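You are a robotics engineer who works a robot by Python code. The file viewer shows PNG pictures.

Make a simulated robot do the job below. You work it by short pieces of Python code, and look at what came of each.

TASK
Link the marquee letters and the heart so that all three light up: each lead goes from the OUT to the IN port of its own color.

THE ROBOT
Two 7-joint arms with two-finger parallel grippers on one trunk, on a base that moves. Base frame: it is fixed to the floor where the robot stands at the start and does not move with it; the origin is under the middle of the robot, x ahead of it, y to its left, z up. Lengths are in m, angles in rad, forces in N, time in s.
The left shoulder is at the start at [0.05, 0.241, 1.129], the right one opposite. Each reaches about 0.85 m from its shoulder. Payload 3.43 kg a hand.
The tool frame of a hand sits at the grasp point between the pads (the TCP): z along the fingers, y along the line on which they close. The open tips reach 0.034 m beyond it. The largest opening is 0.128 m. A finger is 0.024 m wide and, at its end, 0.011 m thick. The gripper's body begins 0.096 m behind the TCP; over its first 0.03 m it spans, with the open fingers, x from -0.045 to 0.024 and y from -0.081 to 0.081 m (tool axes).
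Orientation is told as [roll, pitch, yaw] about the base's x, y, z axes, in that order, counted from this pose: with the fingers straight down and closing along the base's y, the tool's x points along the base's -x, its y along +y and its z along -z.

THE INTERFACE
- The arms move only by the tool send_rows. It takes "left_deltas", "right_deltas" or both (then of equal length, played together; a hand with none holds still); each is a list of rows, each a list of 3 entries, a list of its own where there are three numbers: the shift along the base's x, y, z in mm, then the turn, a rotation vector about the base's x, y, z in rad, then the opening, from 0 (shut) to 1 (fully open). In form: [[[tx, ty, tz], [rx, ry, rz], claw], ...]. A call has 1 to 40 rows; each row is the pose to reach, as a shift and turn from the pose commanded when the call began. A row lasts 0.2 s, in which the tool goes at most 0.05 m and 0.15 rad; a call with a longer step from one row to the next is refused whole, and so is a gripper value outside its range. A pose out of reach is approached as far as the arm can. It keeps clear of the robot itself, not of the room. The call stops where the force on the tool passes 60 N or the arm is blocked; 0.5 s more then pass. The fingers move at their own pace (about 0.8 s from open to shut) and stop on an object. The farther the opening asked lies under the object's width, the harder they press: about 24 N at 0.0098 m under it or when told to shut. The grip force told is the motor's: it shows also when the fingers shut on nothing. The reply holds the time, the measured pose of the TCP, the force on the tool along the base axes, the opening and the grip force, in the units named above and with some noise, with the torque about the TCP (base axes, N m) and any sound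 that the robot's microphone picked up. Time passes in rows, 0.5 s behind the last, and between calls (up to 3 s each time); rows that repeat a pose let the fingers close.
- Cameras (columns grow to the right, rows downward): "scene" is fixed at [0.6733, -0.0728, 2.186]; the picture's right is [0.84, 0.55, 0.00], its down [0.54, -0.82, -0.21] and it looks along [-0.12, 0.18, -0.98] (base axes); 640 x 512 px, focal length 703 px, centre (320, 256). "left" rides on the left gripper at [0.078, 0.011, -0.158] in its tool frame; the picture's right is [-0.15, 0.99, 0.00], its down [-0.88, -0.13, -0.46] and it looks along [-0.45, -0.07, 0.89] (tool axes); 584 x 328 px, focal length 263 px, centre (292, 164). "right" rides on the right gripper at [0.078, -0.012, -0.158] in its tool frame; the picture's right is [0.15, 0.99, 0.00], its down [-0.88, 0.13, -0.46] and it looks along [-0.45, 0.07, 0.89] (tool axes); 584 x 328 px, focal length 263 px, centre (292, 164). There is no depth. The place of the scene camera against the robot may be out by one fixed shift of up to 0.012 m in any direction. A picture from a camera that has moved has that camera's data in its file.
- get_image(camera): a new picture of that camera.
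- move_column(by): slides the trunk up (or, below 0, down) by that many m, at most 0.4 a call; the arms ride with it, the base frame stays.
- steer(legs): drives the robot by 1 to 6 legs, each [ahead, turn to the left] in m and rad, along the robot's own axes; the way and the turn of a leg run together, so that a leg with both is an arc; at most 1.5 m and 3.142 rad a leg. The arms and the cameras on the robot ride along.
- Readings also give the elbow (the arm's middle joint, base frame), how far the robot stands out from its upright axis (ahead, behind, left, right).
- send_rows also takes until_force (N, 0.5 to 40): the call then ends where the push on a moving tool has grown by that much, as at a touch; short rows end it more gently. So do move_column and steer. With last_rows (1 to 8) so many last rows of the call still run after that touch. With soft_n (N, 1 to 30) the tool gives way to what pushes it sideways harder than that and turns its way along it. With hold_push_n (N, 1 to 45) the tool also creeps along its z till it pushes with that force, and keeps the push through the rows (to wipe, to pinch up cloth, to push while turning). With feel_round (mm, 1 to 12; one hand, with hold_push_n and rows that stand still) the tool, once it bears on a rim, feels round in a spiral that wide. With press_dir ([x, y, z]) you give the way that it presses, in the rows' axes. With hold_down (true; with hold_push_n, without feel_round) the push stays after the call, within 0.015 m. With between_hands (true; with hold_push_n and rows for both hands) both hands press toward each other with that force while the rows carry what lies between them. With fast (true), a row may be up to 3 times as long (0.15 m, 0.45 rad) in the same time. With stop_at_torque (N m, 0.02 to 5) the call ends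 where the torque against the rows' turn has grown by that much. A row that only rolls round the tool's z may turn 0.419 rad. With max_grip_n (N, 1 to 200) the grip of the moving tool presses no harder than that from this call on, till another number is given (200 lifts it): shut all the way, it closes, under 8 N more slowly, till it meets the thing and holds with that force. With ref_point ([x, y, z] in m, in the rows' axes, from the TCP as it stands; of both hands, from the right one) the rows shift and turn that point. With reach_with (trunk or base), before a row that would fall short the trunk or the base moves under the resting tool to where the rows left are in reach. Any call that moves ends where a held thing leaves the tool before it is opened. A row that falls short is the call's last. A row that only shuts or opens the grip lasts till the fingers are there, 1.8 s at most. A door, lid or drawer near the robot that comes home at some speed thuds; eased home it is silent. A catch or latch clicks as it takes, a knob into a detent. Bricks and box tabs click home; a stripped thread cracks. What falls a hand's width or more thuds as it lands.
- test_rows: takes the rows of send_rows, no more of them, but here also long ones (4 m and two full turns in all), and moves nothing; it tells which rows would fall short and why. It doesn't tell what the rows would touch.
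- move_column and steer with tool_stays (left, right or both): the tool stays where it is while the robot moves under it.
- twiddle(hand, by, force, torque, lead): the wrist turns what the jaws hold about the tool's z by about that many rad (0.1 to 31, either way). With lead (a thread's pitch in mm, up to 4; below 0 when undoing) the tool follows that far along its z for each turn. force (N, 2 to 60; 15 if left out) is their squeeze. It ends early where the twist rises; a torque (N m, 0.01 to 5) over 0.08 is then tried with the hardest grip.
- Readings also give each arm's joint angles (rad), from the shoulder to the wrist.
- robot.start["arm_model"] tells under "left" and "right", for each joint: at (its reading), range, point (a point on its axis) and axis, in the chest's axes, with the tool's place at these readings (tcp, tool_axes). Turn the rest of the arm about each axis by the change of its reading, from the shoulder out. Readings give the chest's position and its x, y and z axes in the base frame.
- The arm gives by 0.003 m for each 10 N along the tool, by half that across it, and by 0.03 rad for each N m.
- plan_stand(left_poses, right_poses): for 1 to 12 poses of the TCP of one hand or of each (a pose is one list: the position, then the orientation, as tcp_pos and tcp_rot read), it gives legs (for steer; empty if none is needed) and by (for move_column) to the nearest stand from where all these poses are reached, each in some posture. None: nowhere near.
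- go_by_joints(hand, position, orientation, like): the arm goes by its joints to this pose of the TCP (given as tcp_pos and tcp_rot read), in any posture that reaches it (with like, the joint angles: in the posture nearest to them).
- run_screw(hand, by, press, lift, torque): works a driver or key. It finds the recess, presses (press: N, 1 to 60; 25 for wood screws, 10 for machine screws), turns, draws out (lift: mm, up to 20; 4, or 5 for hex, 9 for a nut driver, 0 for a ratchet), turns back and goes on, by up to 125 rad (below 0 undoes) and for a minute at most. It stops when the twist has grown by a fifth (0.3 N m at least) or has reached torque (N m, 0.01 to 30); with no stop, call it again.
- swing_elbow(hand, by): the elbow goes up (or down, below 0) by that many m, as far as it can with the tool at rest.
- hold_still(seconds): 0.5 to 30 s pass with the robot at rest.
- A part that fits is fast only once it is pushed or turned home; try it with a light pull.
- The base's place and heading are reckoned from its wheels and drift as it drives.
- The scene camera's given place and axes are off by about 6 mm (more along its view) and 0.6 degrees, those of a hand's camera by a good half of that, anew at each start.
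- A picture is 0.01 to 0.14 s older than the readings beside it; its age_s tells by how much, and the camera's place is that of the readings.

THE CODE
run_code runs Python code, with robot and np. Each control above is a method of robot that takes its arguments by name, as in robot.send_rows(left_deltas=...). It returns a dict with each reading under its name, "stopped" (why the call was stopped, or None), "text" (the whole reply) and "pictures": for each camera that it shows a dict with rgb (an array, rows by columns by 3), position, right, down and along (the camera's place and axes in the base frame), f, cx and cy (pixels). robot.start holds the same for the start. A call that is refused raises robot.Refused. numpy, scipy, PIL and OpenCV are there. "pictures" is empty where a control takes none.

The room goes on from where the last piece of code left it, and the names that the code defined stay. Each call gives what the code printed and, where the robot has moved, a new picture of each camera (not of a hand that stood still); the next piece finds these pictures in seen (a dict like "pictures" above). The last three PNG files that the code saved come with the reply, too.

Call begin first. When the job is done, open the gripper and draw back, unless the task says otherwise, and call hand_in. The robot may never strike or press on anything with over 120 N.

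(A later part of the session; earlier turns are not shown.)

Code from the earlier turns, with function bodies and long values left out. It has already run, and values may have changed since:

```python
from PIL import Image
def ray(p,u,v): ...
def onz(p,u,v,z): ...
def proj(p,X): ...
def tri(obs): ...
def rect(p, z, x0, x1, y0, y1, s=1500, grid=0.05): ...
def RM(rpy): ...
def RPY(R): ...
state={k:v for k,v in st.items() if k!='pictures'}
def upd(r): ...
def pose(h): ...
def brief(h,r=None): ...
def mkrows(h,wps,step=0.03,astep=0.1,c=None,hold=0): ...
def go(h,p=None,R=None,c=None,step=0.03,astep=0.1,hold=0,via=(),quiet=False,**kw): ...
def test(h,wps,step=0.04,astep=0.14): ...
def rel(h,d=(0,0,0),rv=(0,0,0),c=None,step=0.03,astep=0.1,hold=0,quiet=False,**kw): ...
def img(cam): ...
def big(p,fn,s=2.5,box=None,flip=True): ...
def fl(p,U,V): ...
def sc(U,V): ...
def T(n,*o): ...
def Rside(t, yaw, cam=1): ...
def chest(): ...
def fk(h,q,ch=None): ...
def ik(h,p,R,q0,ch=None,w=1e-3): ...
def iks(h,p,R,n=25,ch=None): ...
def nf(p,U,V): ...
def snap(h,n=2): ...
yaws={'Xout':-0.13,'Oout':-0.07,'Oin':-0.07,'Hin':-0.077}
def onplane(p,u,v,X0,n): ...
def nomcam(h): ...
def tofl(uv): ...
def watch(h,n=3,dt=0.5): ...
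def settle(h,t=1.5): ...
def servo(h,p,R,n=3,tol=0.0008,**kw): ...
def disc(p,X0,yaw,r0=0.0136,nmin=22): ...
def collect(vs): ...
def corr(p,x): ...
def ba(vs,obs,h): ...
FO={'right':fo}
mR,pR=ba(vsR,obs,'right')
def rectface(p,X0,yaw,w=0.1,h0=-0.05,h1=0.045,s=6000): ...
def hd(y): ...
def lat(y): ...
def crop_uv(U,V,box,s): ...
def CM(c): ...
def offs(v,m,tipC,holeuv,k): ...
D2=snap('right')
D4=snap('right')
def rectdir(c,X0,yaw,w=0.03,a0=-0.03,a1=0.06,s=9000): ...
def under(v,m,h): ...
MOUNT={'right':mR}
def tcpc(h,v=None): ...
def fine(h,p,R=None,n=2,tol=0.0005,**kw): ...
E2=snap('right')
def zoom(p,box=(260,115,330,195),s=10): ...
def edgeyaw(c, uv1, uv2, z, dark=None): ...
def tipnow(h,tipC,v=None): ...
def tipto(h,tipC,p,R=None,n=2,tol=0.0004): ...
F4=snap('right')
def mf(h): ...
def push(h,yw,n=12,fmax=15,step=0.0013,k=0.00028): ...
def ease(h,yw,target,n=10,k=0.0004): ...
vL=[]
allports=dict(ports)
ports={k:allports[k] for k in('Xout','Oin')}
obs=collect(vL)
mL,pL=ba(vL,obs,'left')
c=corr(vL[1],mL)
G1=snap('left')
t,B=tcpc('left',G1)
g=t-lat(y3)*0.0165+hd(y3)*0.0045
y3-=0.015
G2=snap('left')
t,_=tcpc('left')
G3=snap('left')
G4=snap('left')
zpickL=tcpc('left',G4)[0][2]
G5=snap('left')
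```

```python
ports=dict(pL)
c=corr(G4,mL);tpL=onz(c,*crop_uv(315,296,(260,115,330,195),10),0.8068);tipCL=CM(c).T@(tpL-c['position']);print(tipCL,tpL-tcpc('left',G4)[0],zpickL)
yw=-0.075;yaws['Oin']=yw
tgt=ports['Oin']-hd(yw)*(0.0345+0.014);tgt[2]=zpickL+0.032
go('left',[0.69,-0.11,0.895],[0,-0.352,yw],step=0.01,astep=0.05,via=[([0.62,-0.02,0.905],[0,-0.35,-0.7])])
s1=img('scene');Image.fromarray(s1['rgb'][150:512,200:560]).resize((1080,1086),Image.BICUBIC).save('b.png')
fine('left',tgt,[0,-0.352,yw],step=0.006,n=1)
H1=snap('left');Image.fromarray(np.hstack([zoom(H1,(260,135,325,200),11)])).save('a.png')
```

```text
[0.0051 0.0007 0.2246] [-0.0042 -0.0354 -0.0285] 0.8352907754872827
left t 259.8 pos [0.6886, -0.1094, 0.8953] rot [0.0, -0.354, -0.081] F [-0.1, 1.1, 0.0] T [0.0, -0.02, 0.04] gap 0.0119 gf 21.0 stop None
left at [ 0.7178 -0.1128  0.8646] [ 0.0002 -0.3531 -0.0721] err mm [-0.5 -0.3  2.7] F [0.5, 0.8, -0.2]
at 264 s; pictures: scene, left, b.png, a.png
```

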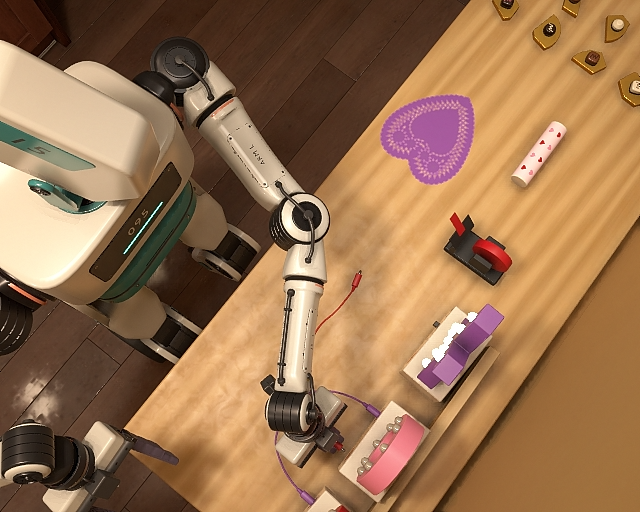

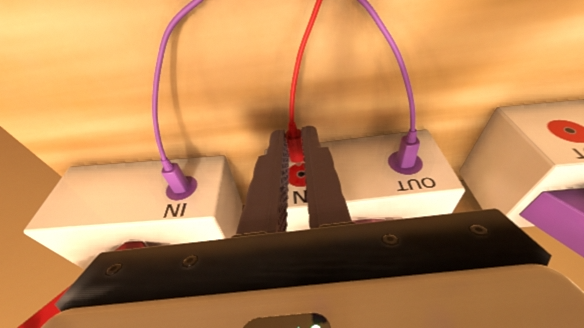

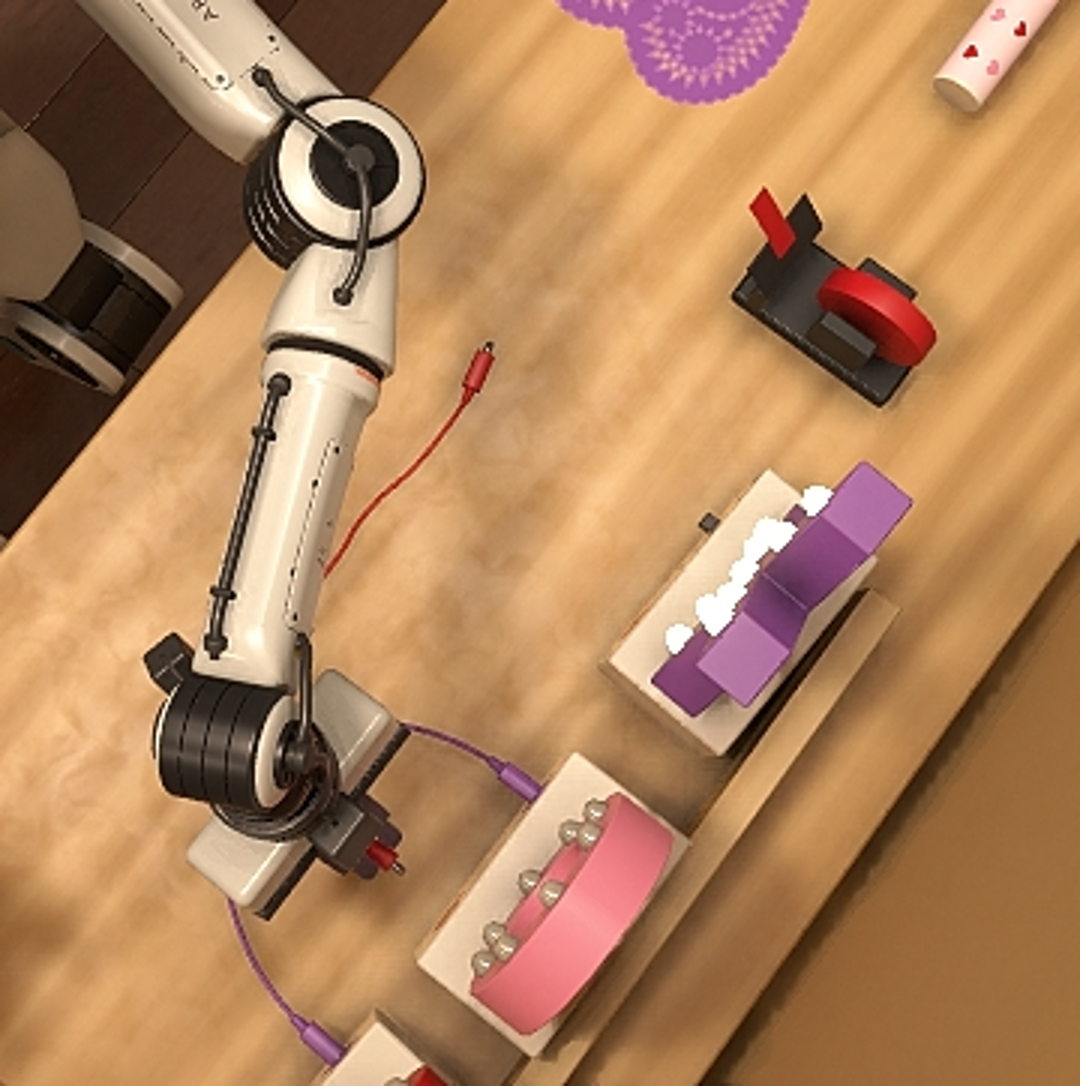

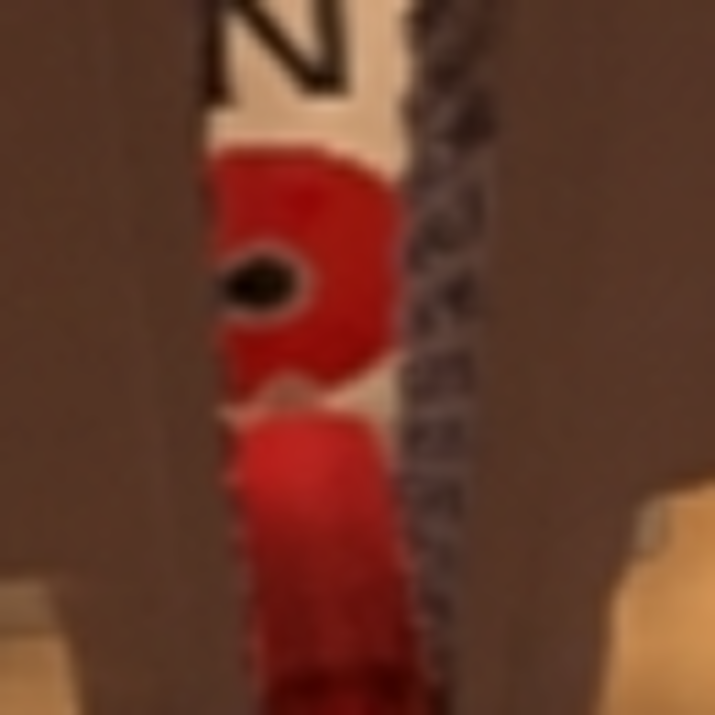

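```python
e=offs(H1,mL,tipCL,crop_uv(261,283,(260,135,325,200),11),'Oin')
rel('left',e-hd(yw)*0.005,step=0.002,quiet=True);settle('left',0.7)
H2=snap('left');Image.fromarray(np.hstack([zoom(D2,(260,135,325,200),11),zoom(H2,(260,135,325,200),11)])).save('a.png')
print(tcpc('left',H2)[0],state['left_joint angles'],mf('left'))
```

```text
tip [ 0.7535 -0.1153  0.8361] hole [ 0.7658 -0.1151  0.8359] ahead 0.0123 lat 0.0011 up -0.0002
[ 0.7257 -0.1135  0.8655] [1.358, -0.253, -1.379, 0.827, 0.956, -1.412, 1.004] [ 0.03 -0.41 -0.34]
at 267 s; pictures: scene, left, a.png
```

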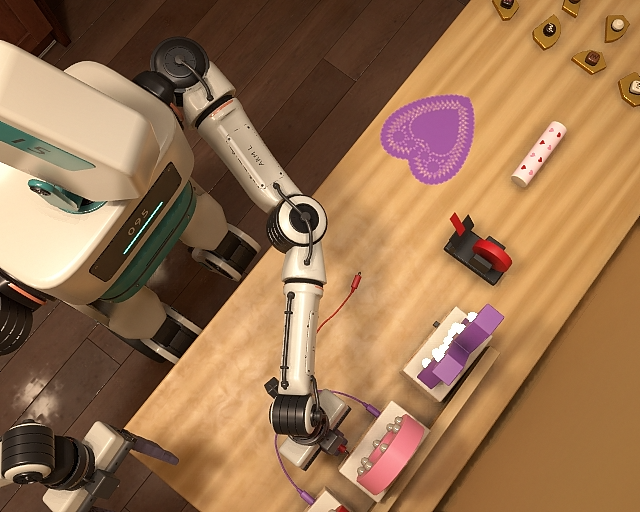

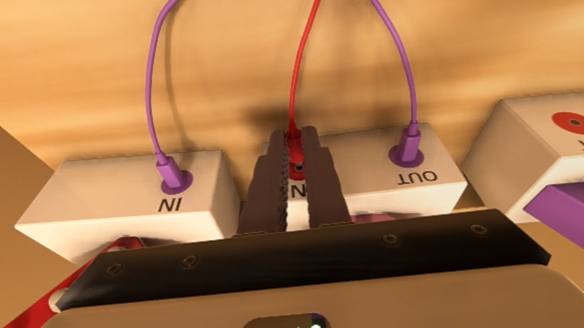

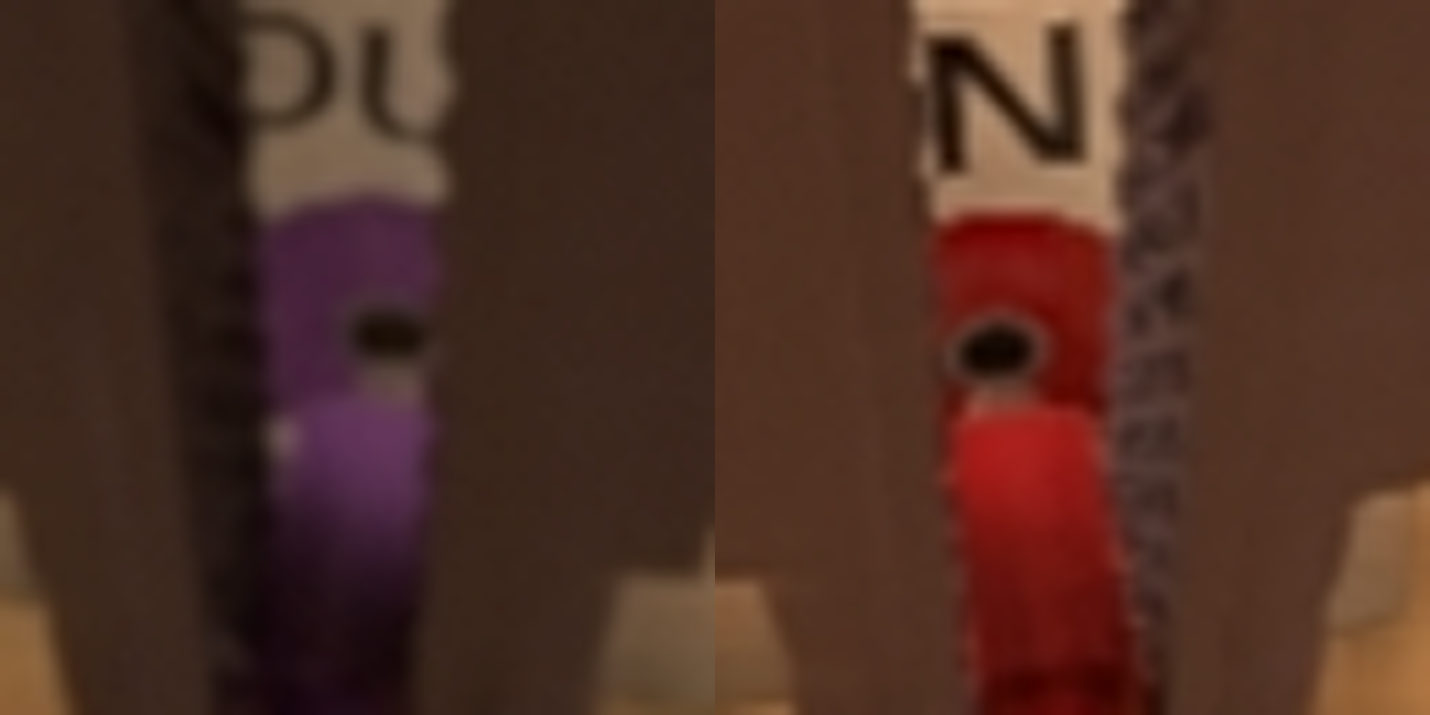

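```python
e=offs(H2,mL,tipCL,crop_uv(997-715,350,(260,135,325,200),11),'Oin')
t0=tcpc('left')[0]
r=rel('left',hd(yw)*0.009,step=0.0005,until_force=3.5)
H3=snap('left');print((tcpc('left')[0]-t0)@hd(yw),mf('left'))
Image.fromarray(np.hstack([zoom(F4,(260,135,325,200),11),zoom(H3,(260,135,325,200),11)])).save('a.png')
```

```text
tip [ 0.7612 -0.1162  0.8371] hole [ 0.7657 -0.1162  0.8364] ahead 0.0044 lat 0.0003 up -0.0007
left t 268.9 pos [0.7265, -0.1155, 0.8649] rot [-0.002, -0.353, -0.073] F [-0.7, -0.1, -0.1] T [0.01, -0.02, -0.01] gap 0.0119 gf 21.2 stop stopped in row 9 (left hand): the force on the tool changed by as much as was asked; the commanded pose now lies on the row's line, as far along as the tool got
0.001365369072131645 [-0.6   0.33  0.09]
at 270 s; pictures: scene, a.png
```

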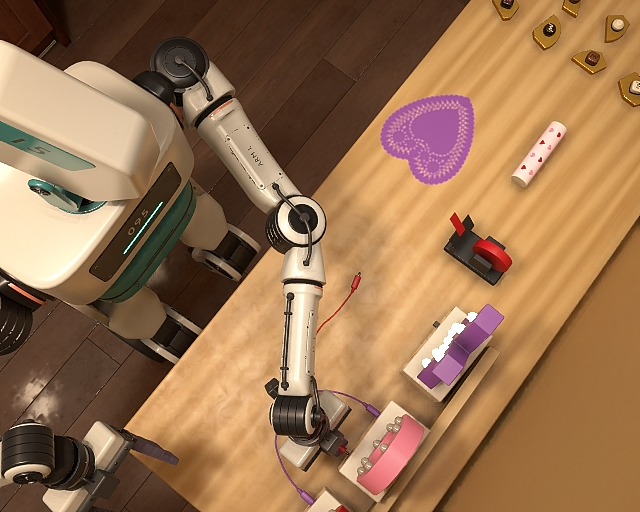

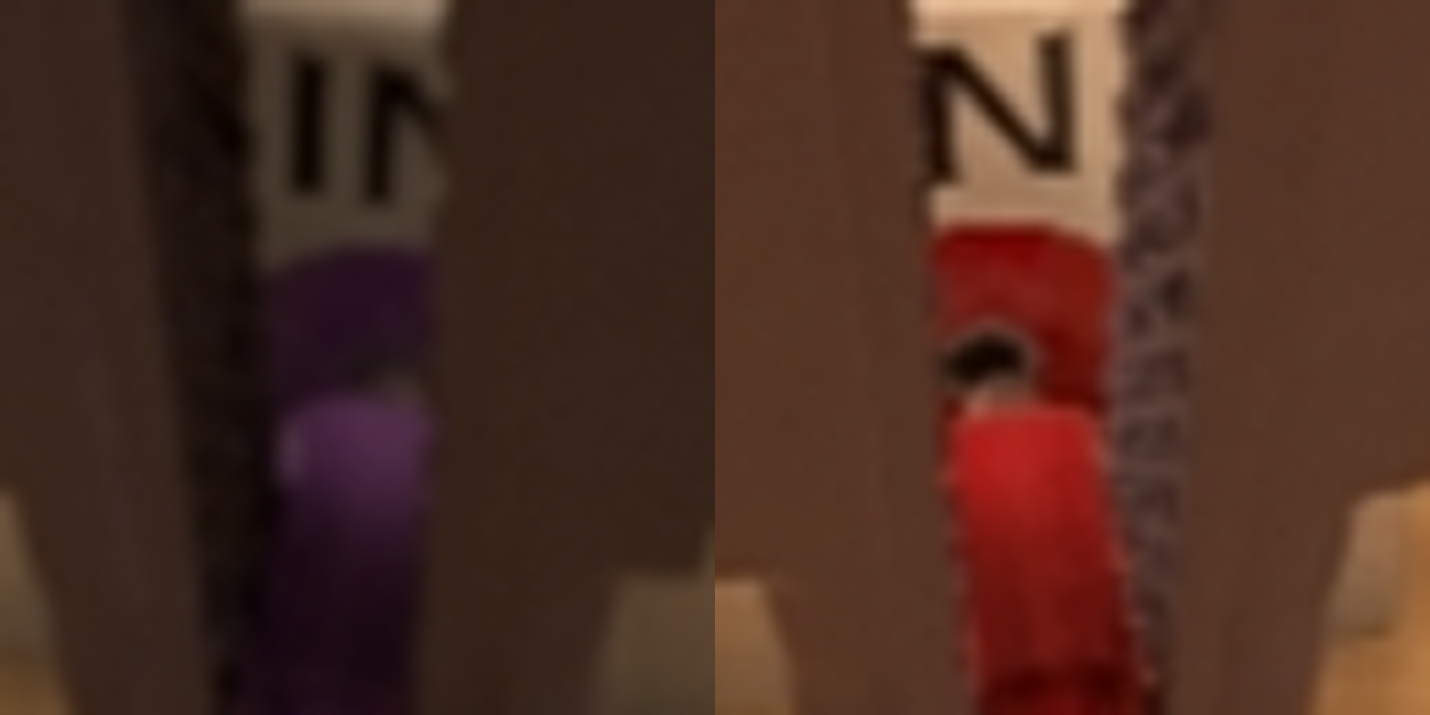

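```python
print(tcpc('left')[0])
rel('left',-hd(yw)*0.001+lat(yw)*0.0009+[0,0,0.0023],quiet=True);settle('left',0.7)
H4=snap('left');t0=tcpc('left')[0];print(t0)
r=rel('left',hd(yw)*0.008,step=0.0005,until_force=3.5)
H5=snap('left');print((tcpc('left')[0]-t0)@hd(yw),mf('left'))
Image.fromarray(np.hstack([zoom(H4,(260,135,325,200),11),zoom(H5,(260,135,325,200),11)])).save('a.png')
```

```text
[ 0.7269 -0.1152  0.8666]
[ 0.7275 -0.1142  0.8686]
left t 275.4 pos [0.7295, -0.1146, 0.8685] rot [-0.002, -0.351, -0.069] F [-0.1, -2.9, -0.3] T [-0.06, 0.0, -0.13] gap 0.0119 gf 20.4 stop stopped in row 13 (left hand): the force on the tool changed by as much as was asked; the commanded pose now lies on the row's line, as far along as the tool got
0.0017873331628524326 [-0.21 -3.1  -0.06]
at 276 s; pictures: scene, left, a.png
```

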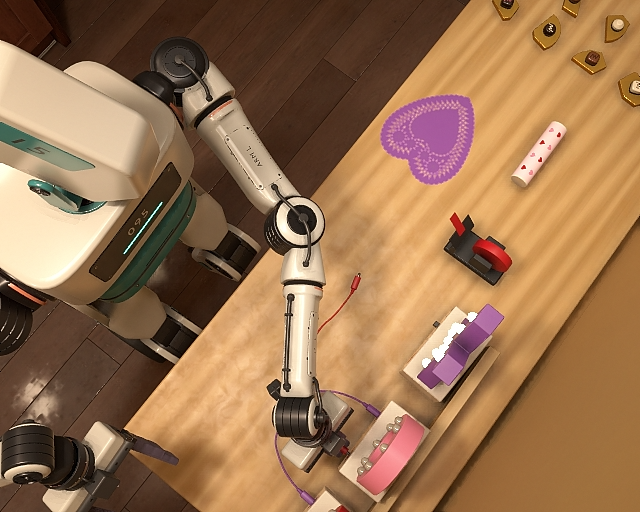

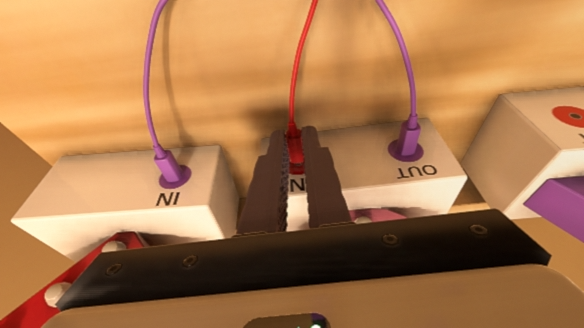

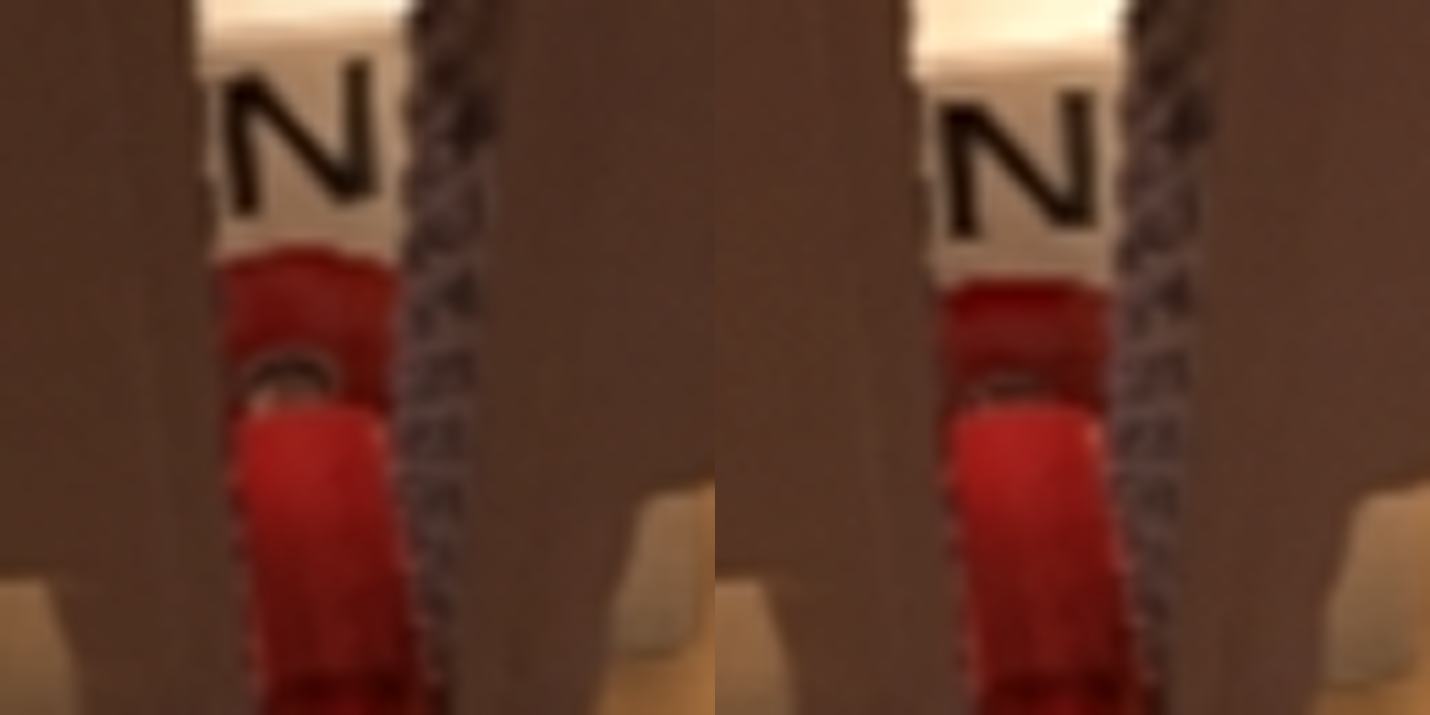

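```python
push('left',yw,n=15)
H6=snap('left');Image.fromarray(np.hstack([zoom(D4,(260,135,325,200),11),zoom(H6,(260,135,325,200),11)])).save('a.png');print(state['left_joint angles'],tcpc('left')[0])
```

```text
0 adv -0.4 push 2.1 lat -1.5 up 1.3 [] None
1 adv 1.1 push 5.0 lat -0.7 up 2.4 [] None
2 adv 1.6 push 5.8 lat 0.4 up 0.4 [] None
3 adv 2.0 push 7.1 lat -0.6 up -0.7 [] None
4 adv 2.8 push 9.2 lat 1.8 up 2.5 [] None
5 adv 2.4 push 10.3 lat 1.3 up 1.4 [] None
6 adv 4.8 push 8.4 lat 0.1 up 0.6 [] None
7 adv 7.0 push 7.7 lat 0.9 up 2.2 ['heard: snap'] None
8 adv 6.3 push 9.2 lat -0.3 up 1.3 [] None
9 adv 6.5 push 11.1 lat 0.0 up 1.3 [] None
10 adv 6.9 push 13.2 lat -0.1 up 2.5 [] None
11 adv 9.0 push 12.9 lat -0.4 up 2.5 [] None
12 adv 7.9 push 15.9 lat -1.0 up 1.7 [] None
[1.421, -0.312, -1.461, 0.661, 1.1, -1.351, 0.93] [ 0.7373 -0.1139  0.8691]
at 290 s; pictures: scene, left, a.png
```

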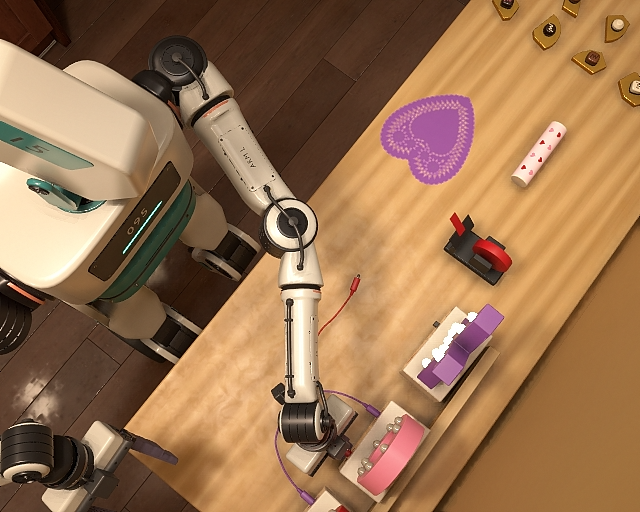

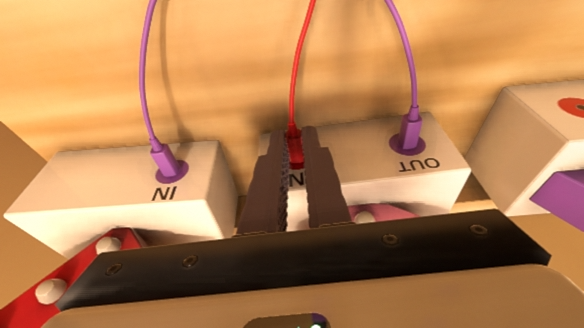

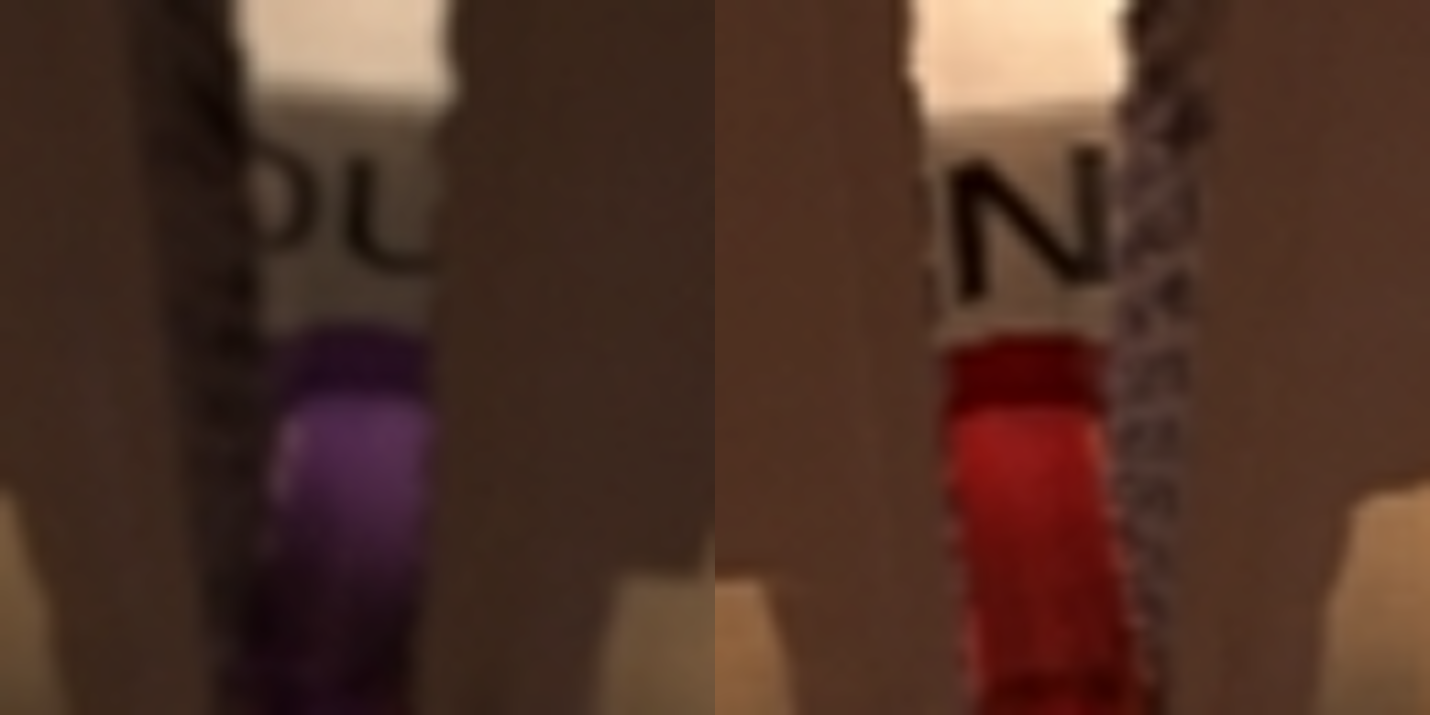

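```python
ease('left',yw,-2.5);ease('left',yw,6);ease('left',yw,0.5)
rel('left',c=0.25,hold=1)
H7=snap('left');Image.fromarray(zoom(H7,(250,115,335,205),8)).save('a.png')
rel('left',(-0.015,0,0.04),step=0.01)
go('left',[0.62,0.05,0.95],[0,-0.35,0.3],step=0.025)
s1=img('scene');tp=onz(s1,358.5,274.5,0.808);rr=onz(s1,353,292,0.808);y4=np.arctan2(*(tp-rr)[[1,0]]);print(tp,rr,y4)
g=tp-hd(y4)*0.035
r=test('left',[([g[0],g[1],0.90],[0,-0.35,y4]),([g[0],g[1],0.836],[0,-0.35,y4]),([g[0],g[1],0.88],[0,-0.35,y4]),([0.74,0.1,0.869],[0,-0.35,-0.13])])
Image.fromarray(s1['rgb'][150:512,200:560]).resize((1080,1086),Image.BICUBIC).save('b.png')
print(state['left_joint angles'])
```

```text
eased to [ 2.72 -3.57  0.69] [ 0.7367 -0.1148  0.8683]
eased to [-6.31  1.22  0.54] [ 0.7358 -0.1154  0.8683]
eased to [-0.66  0.46 -0.9 ] [ 0.7365 -0.1149  0.8689]
left t 297.5 pos [0.7368, -0.1165, 0.8687] rot [0.002, -0.353, -0.067] F [-0.3, 1.0, -0.9] T [-0.02, -0.04, -0.01] gap 0.0319 gf 0.0 stop None
left t 300.0 pos [0.7211, -0.1172, 0.9095] rot [0.002, -0.353, -0.067] F [-0.7, 0.4, 0.4] T [0.04, -0.01, 0.0] gap 0.0319 gf 0.2 stop None
left t 302.1 pos [0.6206, 0.0524, 0.9501] rot [-0.003, -0.351, 0.3] F [-1.2, 0.8, -0.3] T [0.01, -0.03, -0.02] gap 0.0319 gf 0.0 stop None
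[0.5959 0.1846 0.808 ] [0.6058 0.1489 0.808 ] 1.842178440018108
every row is in reach
[1.511, 0.325, -1.407, 1.791, 1.194, -1.777, 1.7]
at 302 s; pictures: scene, left, a.png, b.png
```

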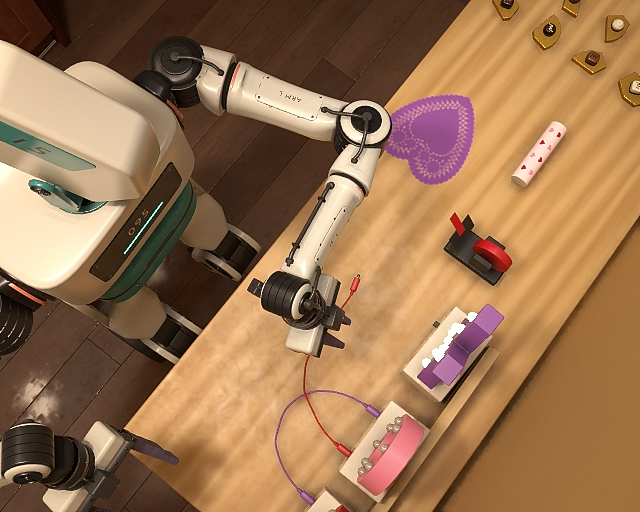

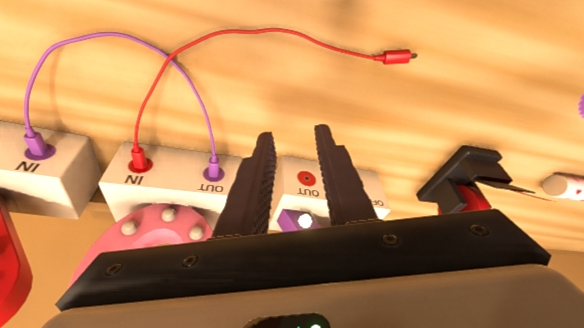

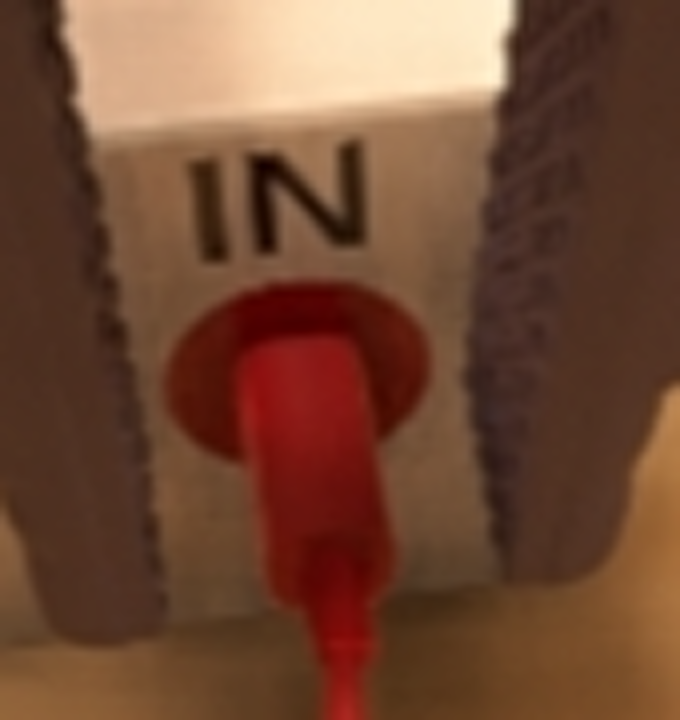

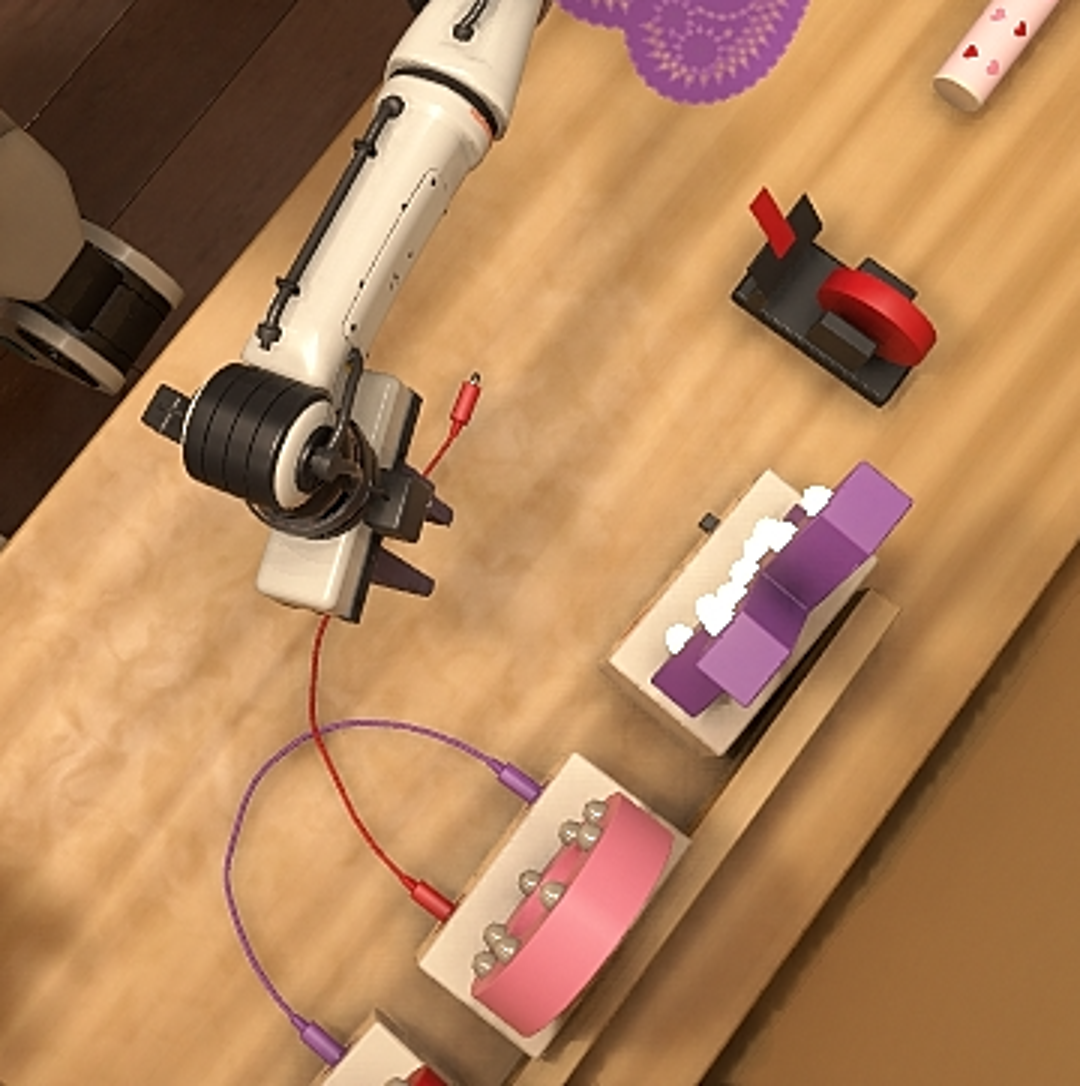

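```python
c=corr(img('left'),mL);tp=onz(c,417,55.5,0.807);rr=onz(c,384,57.5,0.807);print(tp,rr,np.arctan2(*(tp-rr)[[1,0]]))
y4=1.80;g=tp-hd(y4)*0.035
go('left',[g[0],g[1],0.88],[0,-0.35,y4],via=[([g[0],g[1],0.93],[0,-0.35,1.2])])
I1=snap('left');Image.fromarray(under(I1,mL,'left')).save('b.png');print(state['left_joint angles'],state['left_elbow'])
```

```text
[0.595  0.1849 0.807 ] [0.6021 0.1509 0.807 ] 1.7757188073973311
left t 305.8 pos [0.6014, 0.149, 0.8772] rot [0.002, -0.352, 1.797] F [0.5, 0.4, -0.1] T [0.01, 0.0, 0.02] gap 0.0319 gf 0.1 stop None
tcp by cam [0.6025 0.1491 0.8774] [ 0.0005 -0.3463  1.7987]
[1.525, 0.384, -1.651, 1.55, 1.471, -1.815, 2.967] [0.4884, 0.3388, 1.1303]
at 307 s; pictures: scene, left, b.png
```

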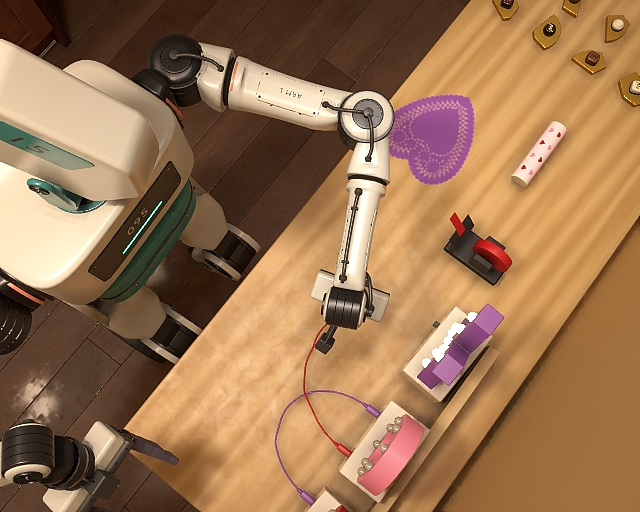

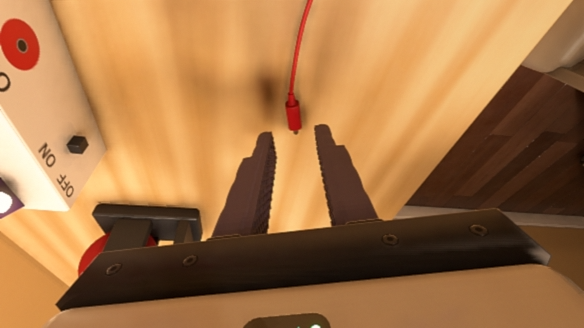

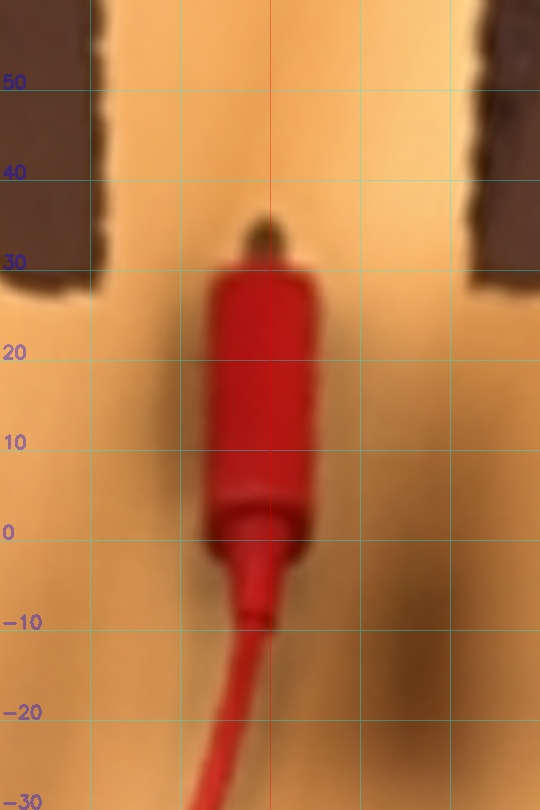

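```python
t,B=tcpc('left',I1);y4=RPY(B)[2]
g=t+lat(y4)*0.0011;y4-=0.022
fine('left',[g[0],g[1],0.848],[0,-0.352,y4],step=0.01,n=1)
t,_=tcpc('left')
rel('left',(0,0,0.833-t[2]),step=0.0007,until_force=2.5);settle('left',0.7);print(tcpc('left')[0],mf('left'))
I2=snap('left')
Image.fromarray(np.hstack([under(G3,mL,'left'),under(I2,mL,'left')])).save('b.png')
```

```text
left at [0.6012 0.1502 0.8471] [ 0.0025 -0.3474  1.7808] err mm [ 0.2 -1.3  0.9] F [0.1, -0.1, 0.0]
left t 312.9 pos [0.6011, 0.149, 0.8374] rot [0.002, -0.348, 1.78] F [0.3, 0.2, 0.2] T [0.01, 0.02, 0.04] gap 0.0319 gf 0.0 stop None
[0.6015 0.1493 0.8348] [ 0.04 -0.02 -0.04]
tcp by cam [0.4762 0.3289 0.8348] [ 0.     -0.3521 -1.6882]
tcp by cam [0.6016 0.1494 0.8349] [ 0.0025 -0.3469  1.7799]
at 315 s; pictures: scene, left, b.png
```

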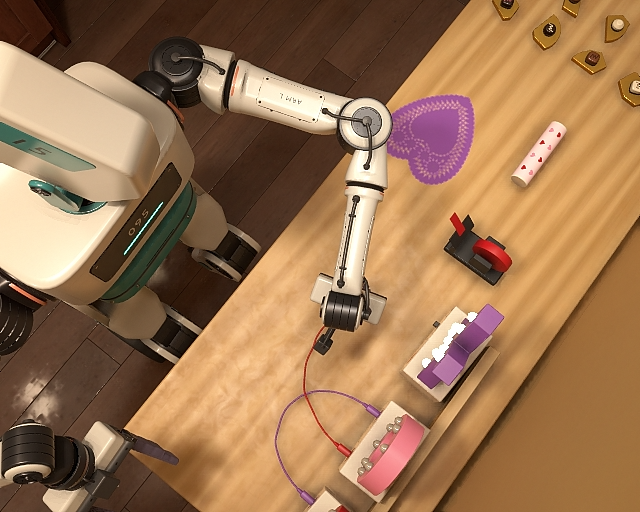

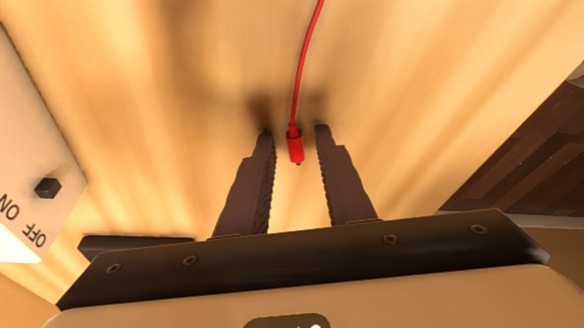

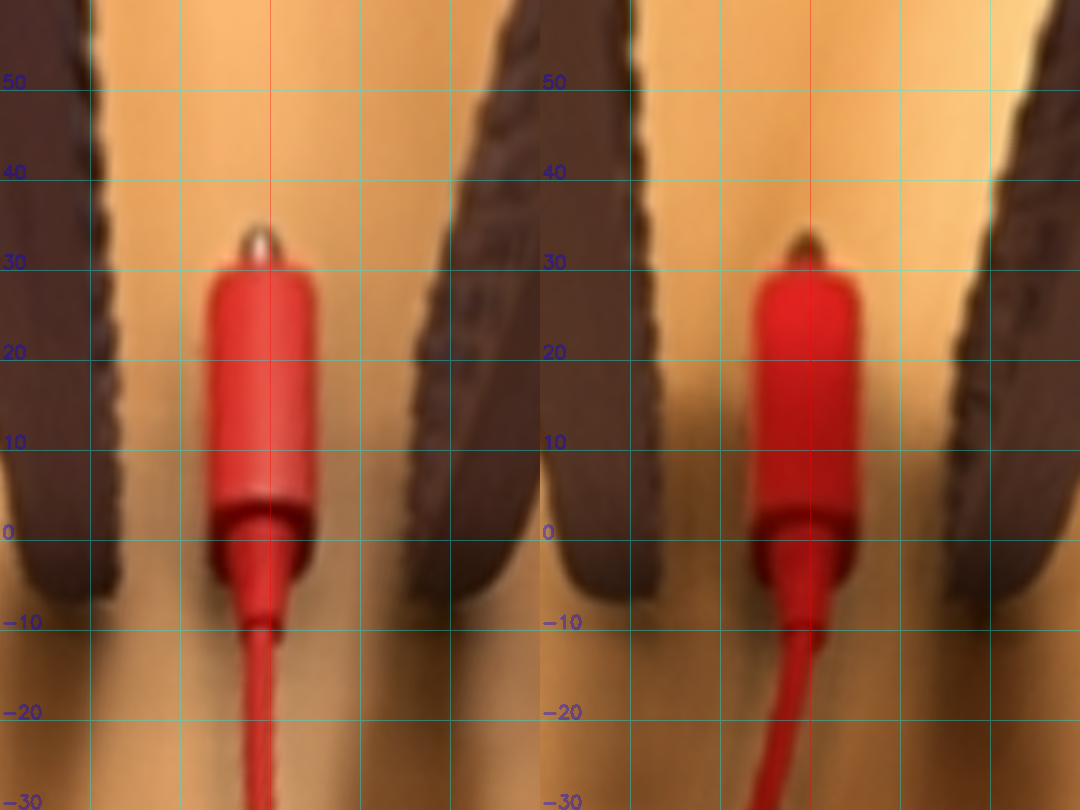

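```python
rel('left',-hd(y4)*0.001+[0,0,0.0004],quiet=True)
rel('left',c=0.08,hold=2);rel('left',c=0.0,hold=3)
I3=snap('left');zp=tcpc('left',I3)[0][2];pitchL=RPY(tcpc('left',I3)[1])[1]
rel('left',-hd(y4)*0.008+[0,0,0.04],step=0.008)
yw=-0.13;yaws['Xout']=yw
tgt=ports['Xout']-hd(yw)*(0.0365+0.014);tgt[2]=zp+0.033
go('left',[0.69,0.105,0.875],[0,pitchL,yw],step=0.01,astep=0.07,via=[([0.64,0.12,0.88],[0,-0.35,0.7])])
fine('left',tgt,[0,pitchL,yw],step=0.006,n=1)
J1=snap('left');Image.fromarray(np.hstack([zoom(G5,(260,135,325,200),11),zoom(J1,(260,135,325,200),11)])).save('a.png');print(zp,pitchL)
```

```text
left t 316.2 pos [0.6002, 0.1472, 0.8362] rot [0.002, -0.348, 1.78] F [0.4, 0.3, 0.1] T [0.02, -0.02, -0.02] gap 0.0125 gf 6.1 stop None
left t 317.6 pos [0.6006, 0.1475, 0.8362] rot [0.002, -0.348, 1.778] F [0.9, -0.5, 0.1] T [-0.02, -0.02, 0.0] gap 0.0119 gf 21.1 stop None
left t 320.3 pos [0.6038, 0.1406, 0.8758] rot [0.002, -0.348, 1.778] F [-0.1, -1.4, -0.6] T [-0.01, -0.01, -0.03] gap 0.0119 gf 21.2 stop None
left t 326.3 pos [0.6885, 0.1065, 0.8741] rot [-0.003, -0.352, -0.134] F [0.8, -0.3, -0.3] T [-0.01, 0.0, -0.03] gap 0.0119 gf 21.5 stop None
left at [0.7171 0.1043 0.8688] [-0.0019 -0.3499 -0.131 ] err mm [1.  1.5 0.5] F [-0.3, -0.8, -0.6]
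0.8362556407844498 -0.3477055763107615
at 329 s; pictures: scene, left, a.png
```

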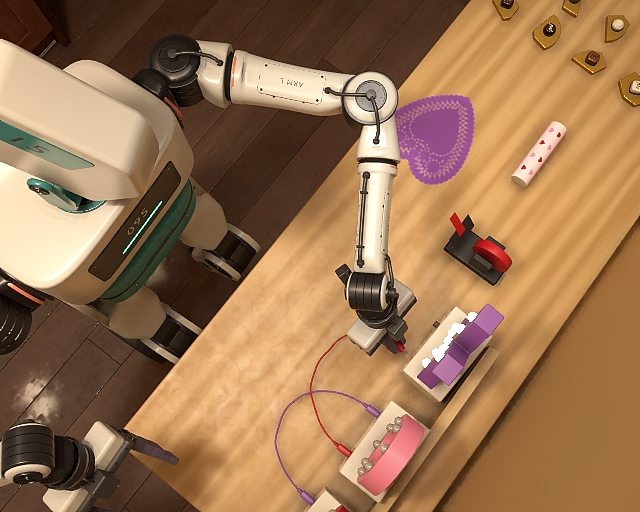

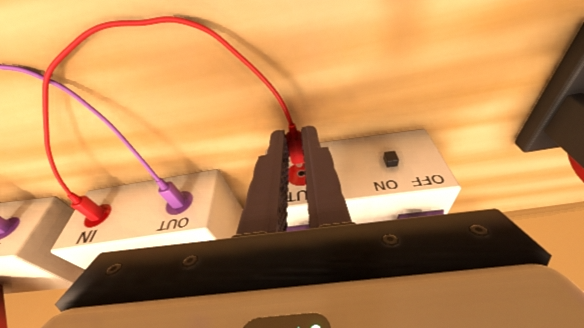

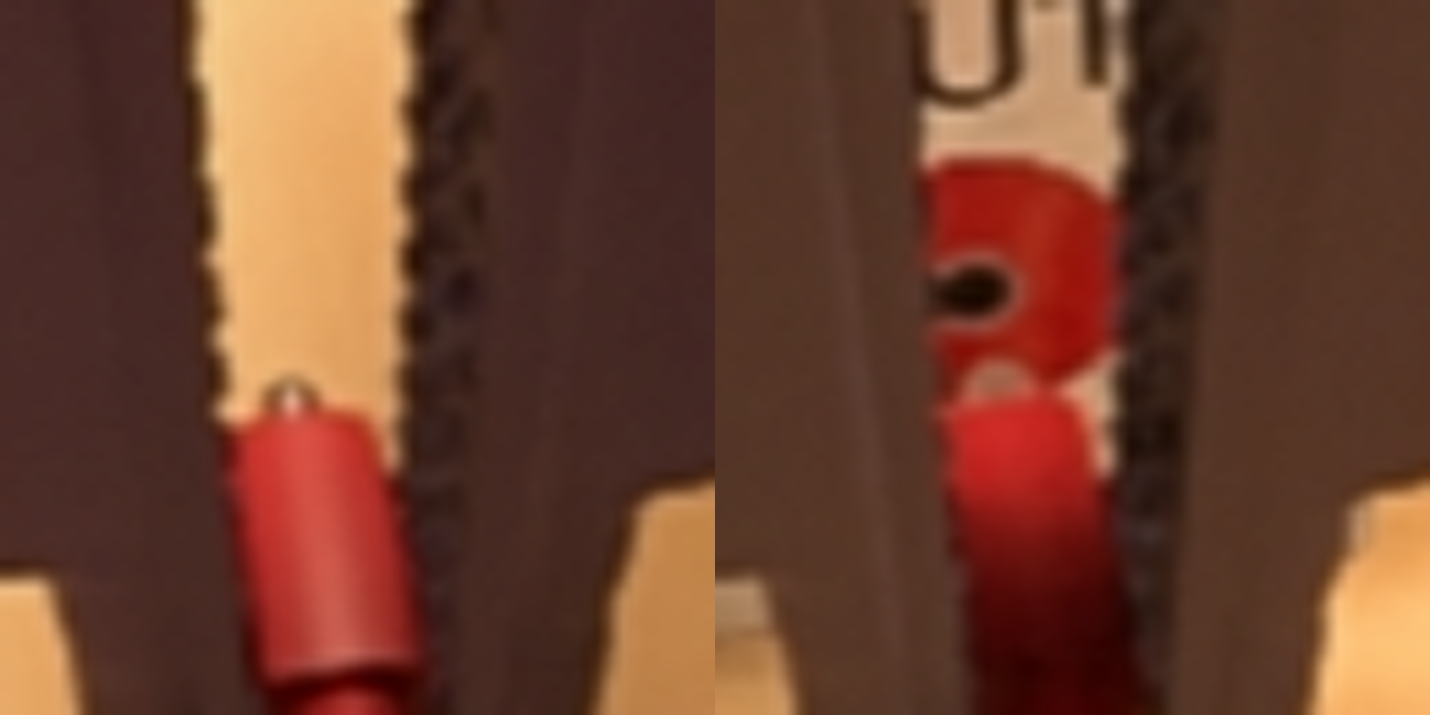

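```python
Image.fromarray(np.hstack([zoom(I3),zoom(J1)])).save('b.png')
c=corr(J1,mL);edgeyaw(c,(346,197),(455,187),0.872)
c=corr(I3,mL);tpL=onz(c,*crop_uv(282,369,(260,135,325,200),11),0.8055);tipCL2=CM(c).T@(tpL-c['position']);print(tipCL2,tipCL)
e=offs(J1,mL,tipCL2,crop_uv(971-715,291,(260,135,325,200),11),'Xout')
rel('left',hd(yw)*0.006+lat(yw)*(e@lat(yw)),step=0.002,quiet=True);settle('left',0.7)
J2=snap('left');Image.fromarray(np.hstack([zoom(H4,(260,135,325,200),11),zoom(J2,(260,135,325,200),11)])).save('a.png');print(tcpc('left',J2)[0],mf('left'))
```

```text
yaw -0.12976691004671947 ends [0.7686 0.1331 0.872 ] [0.7796 0.2163 0.872 ] rms 0.0010377692078192922
[0.0059 0.0016 0.2287] [0.0051 0.0007 0.2246]
tip [0.7562 0.0996 0.8381] hole [0.7681 0.0989 0.8362] ahead 0.0119 lat 0.0009 up -0.0019
[0.7243 0.1061 0.8703] [-0.09  0.14 -0.15]
at 332 s; pictures: scene, left, b.png, a.png
```

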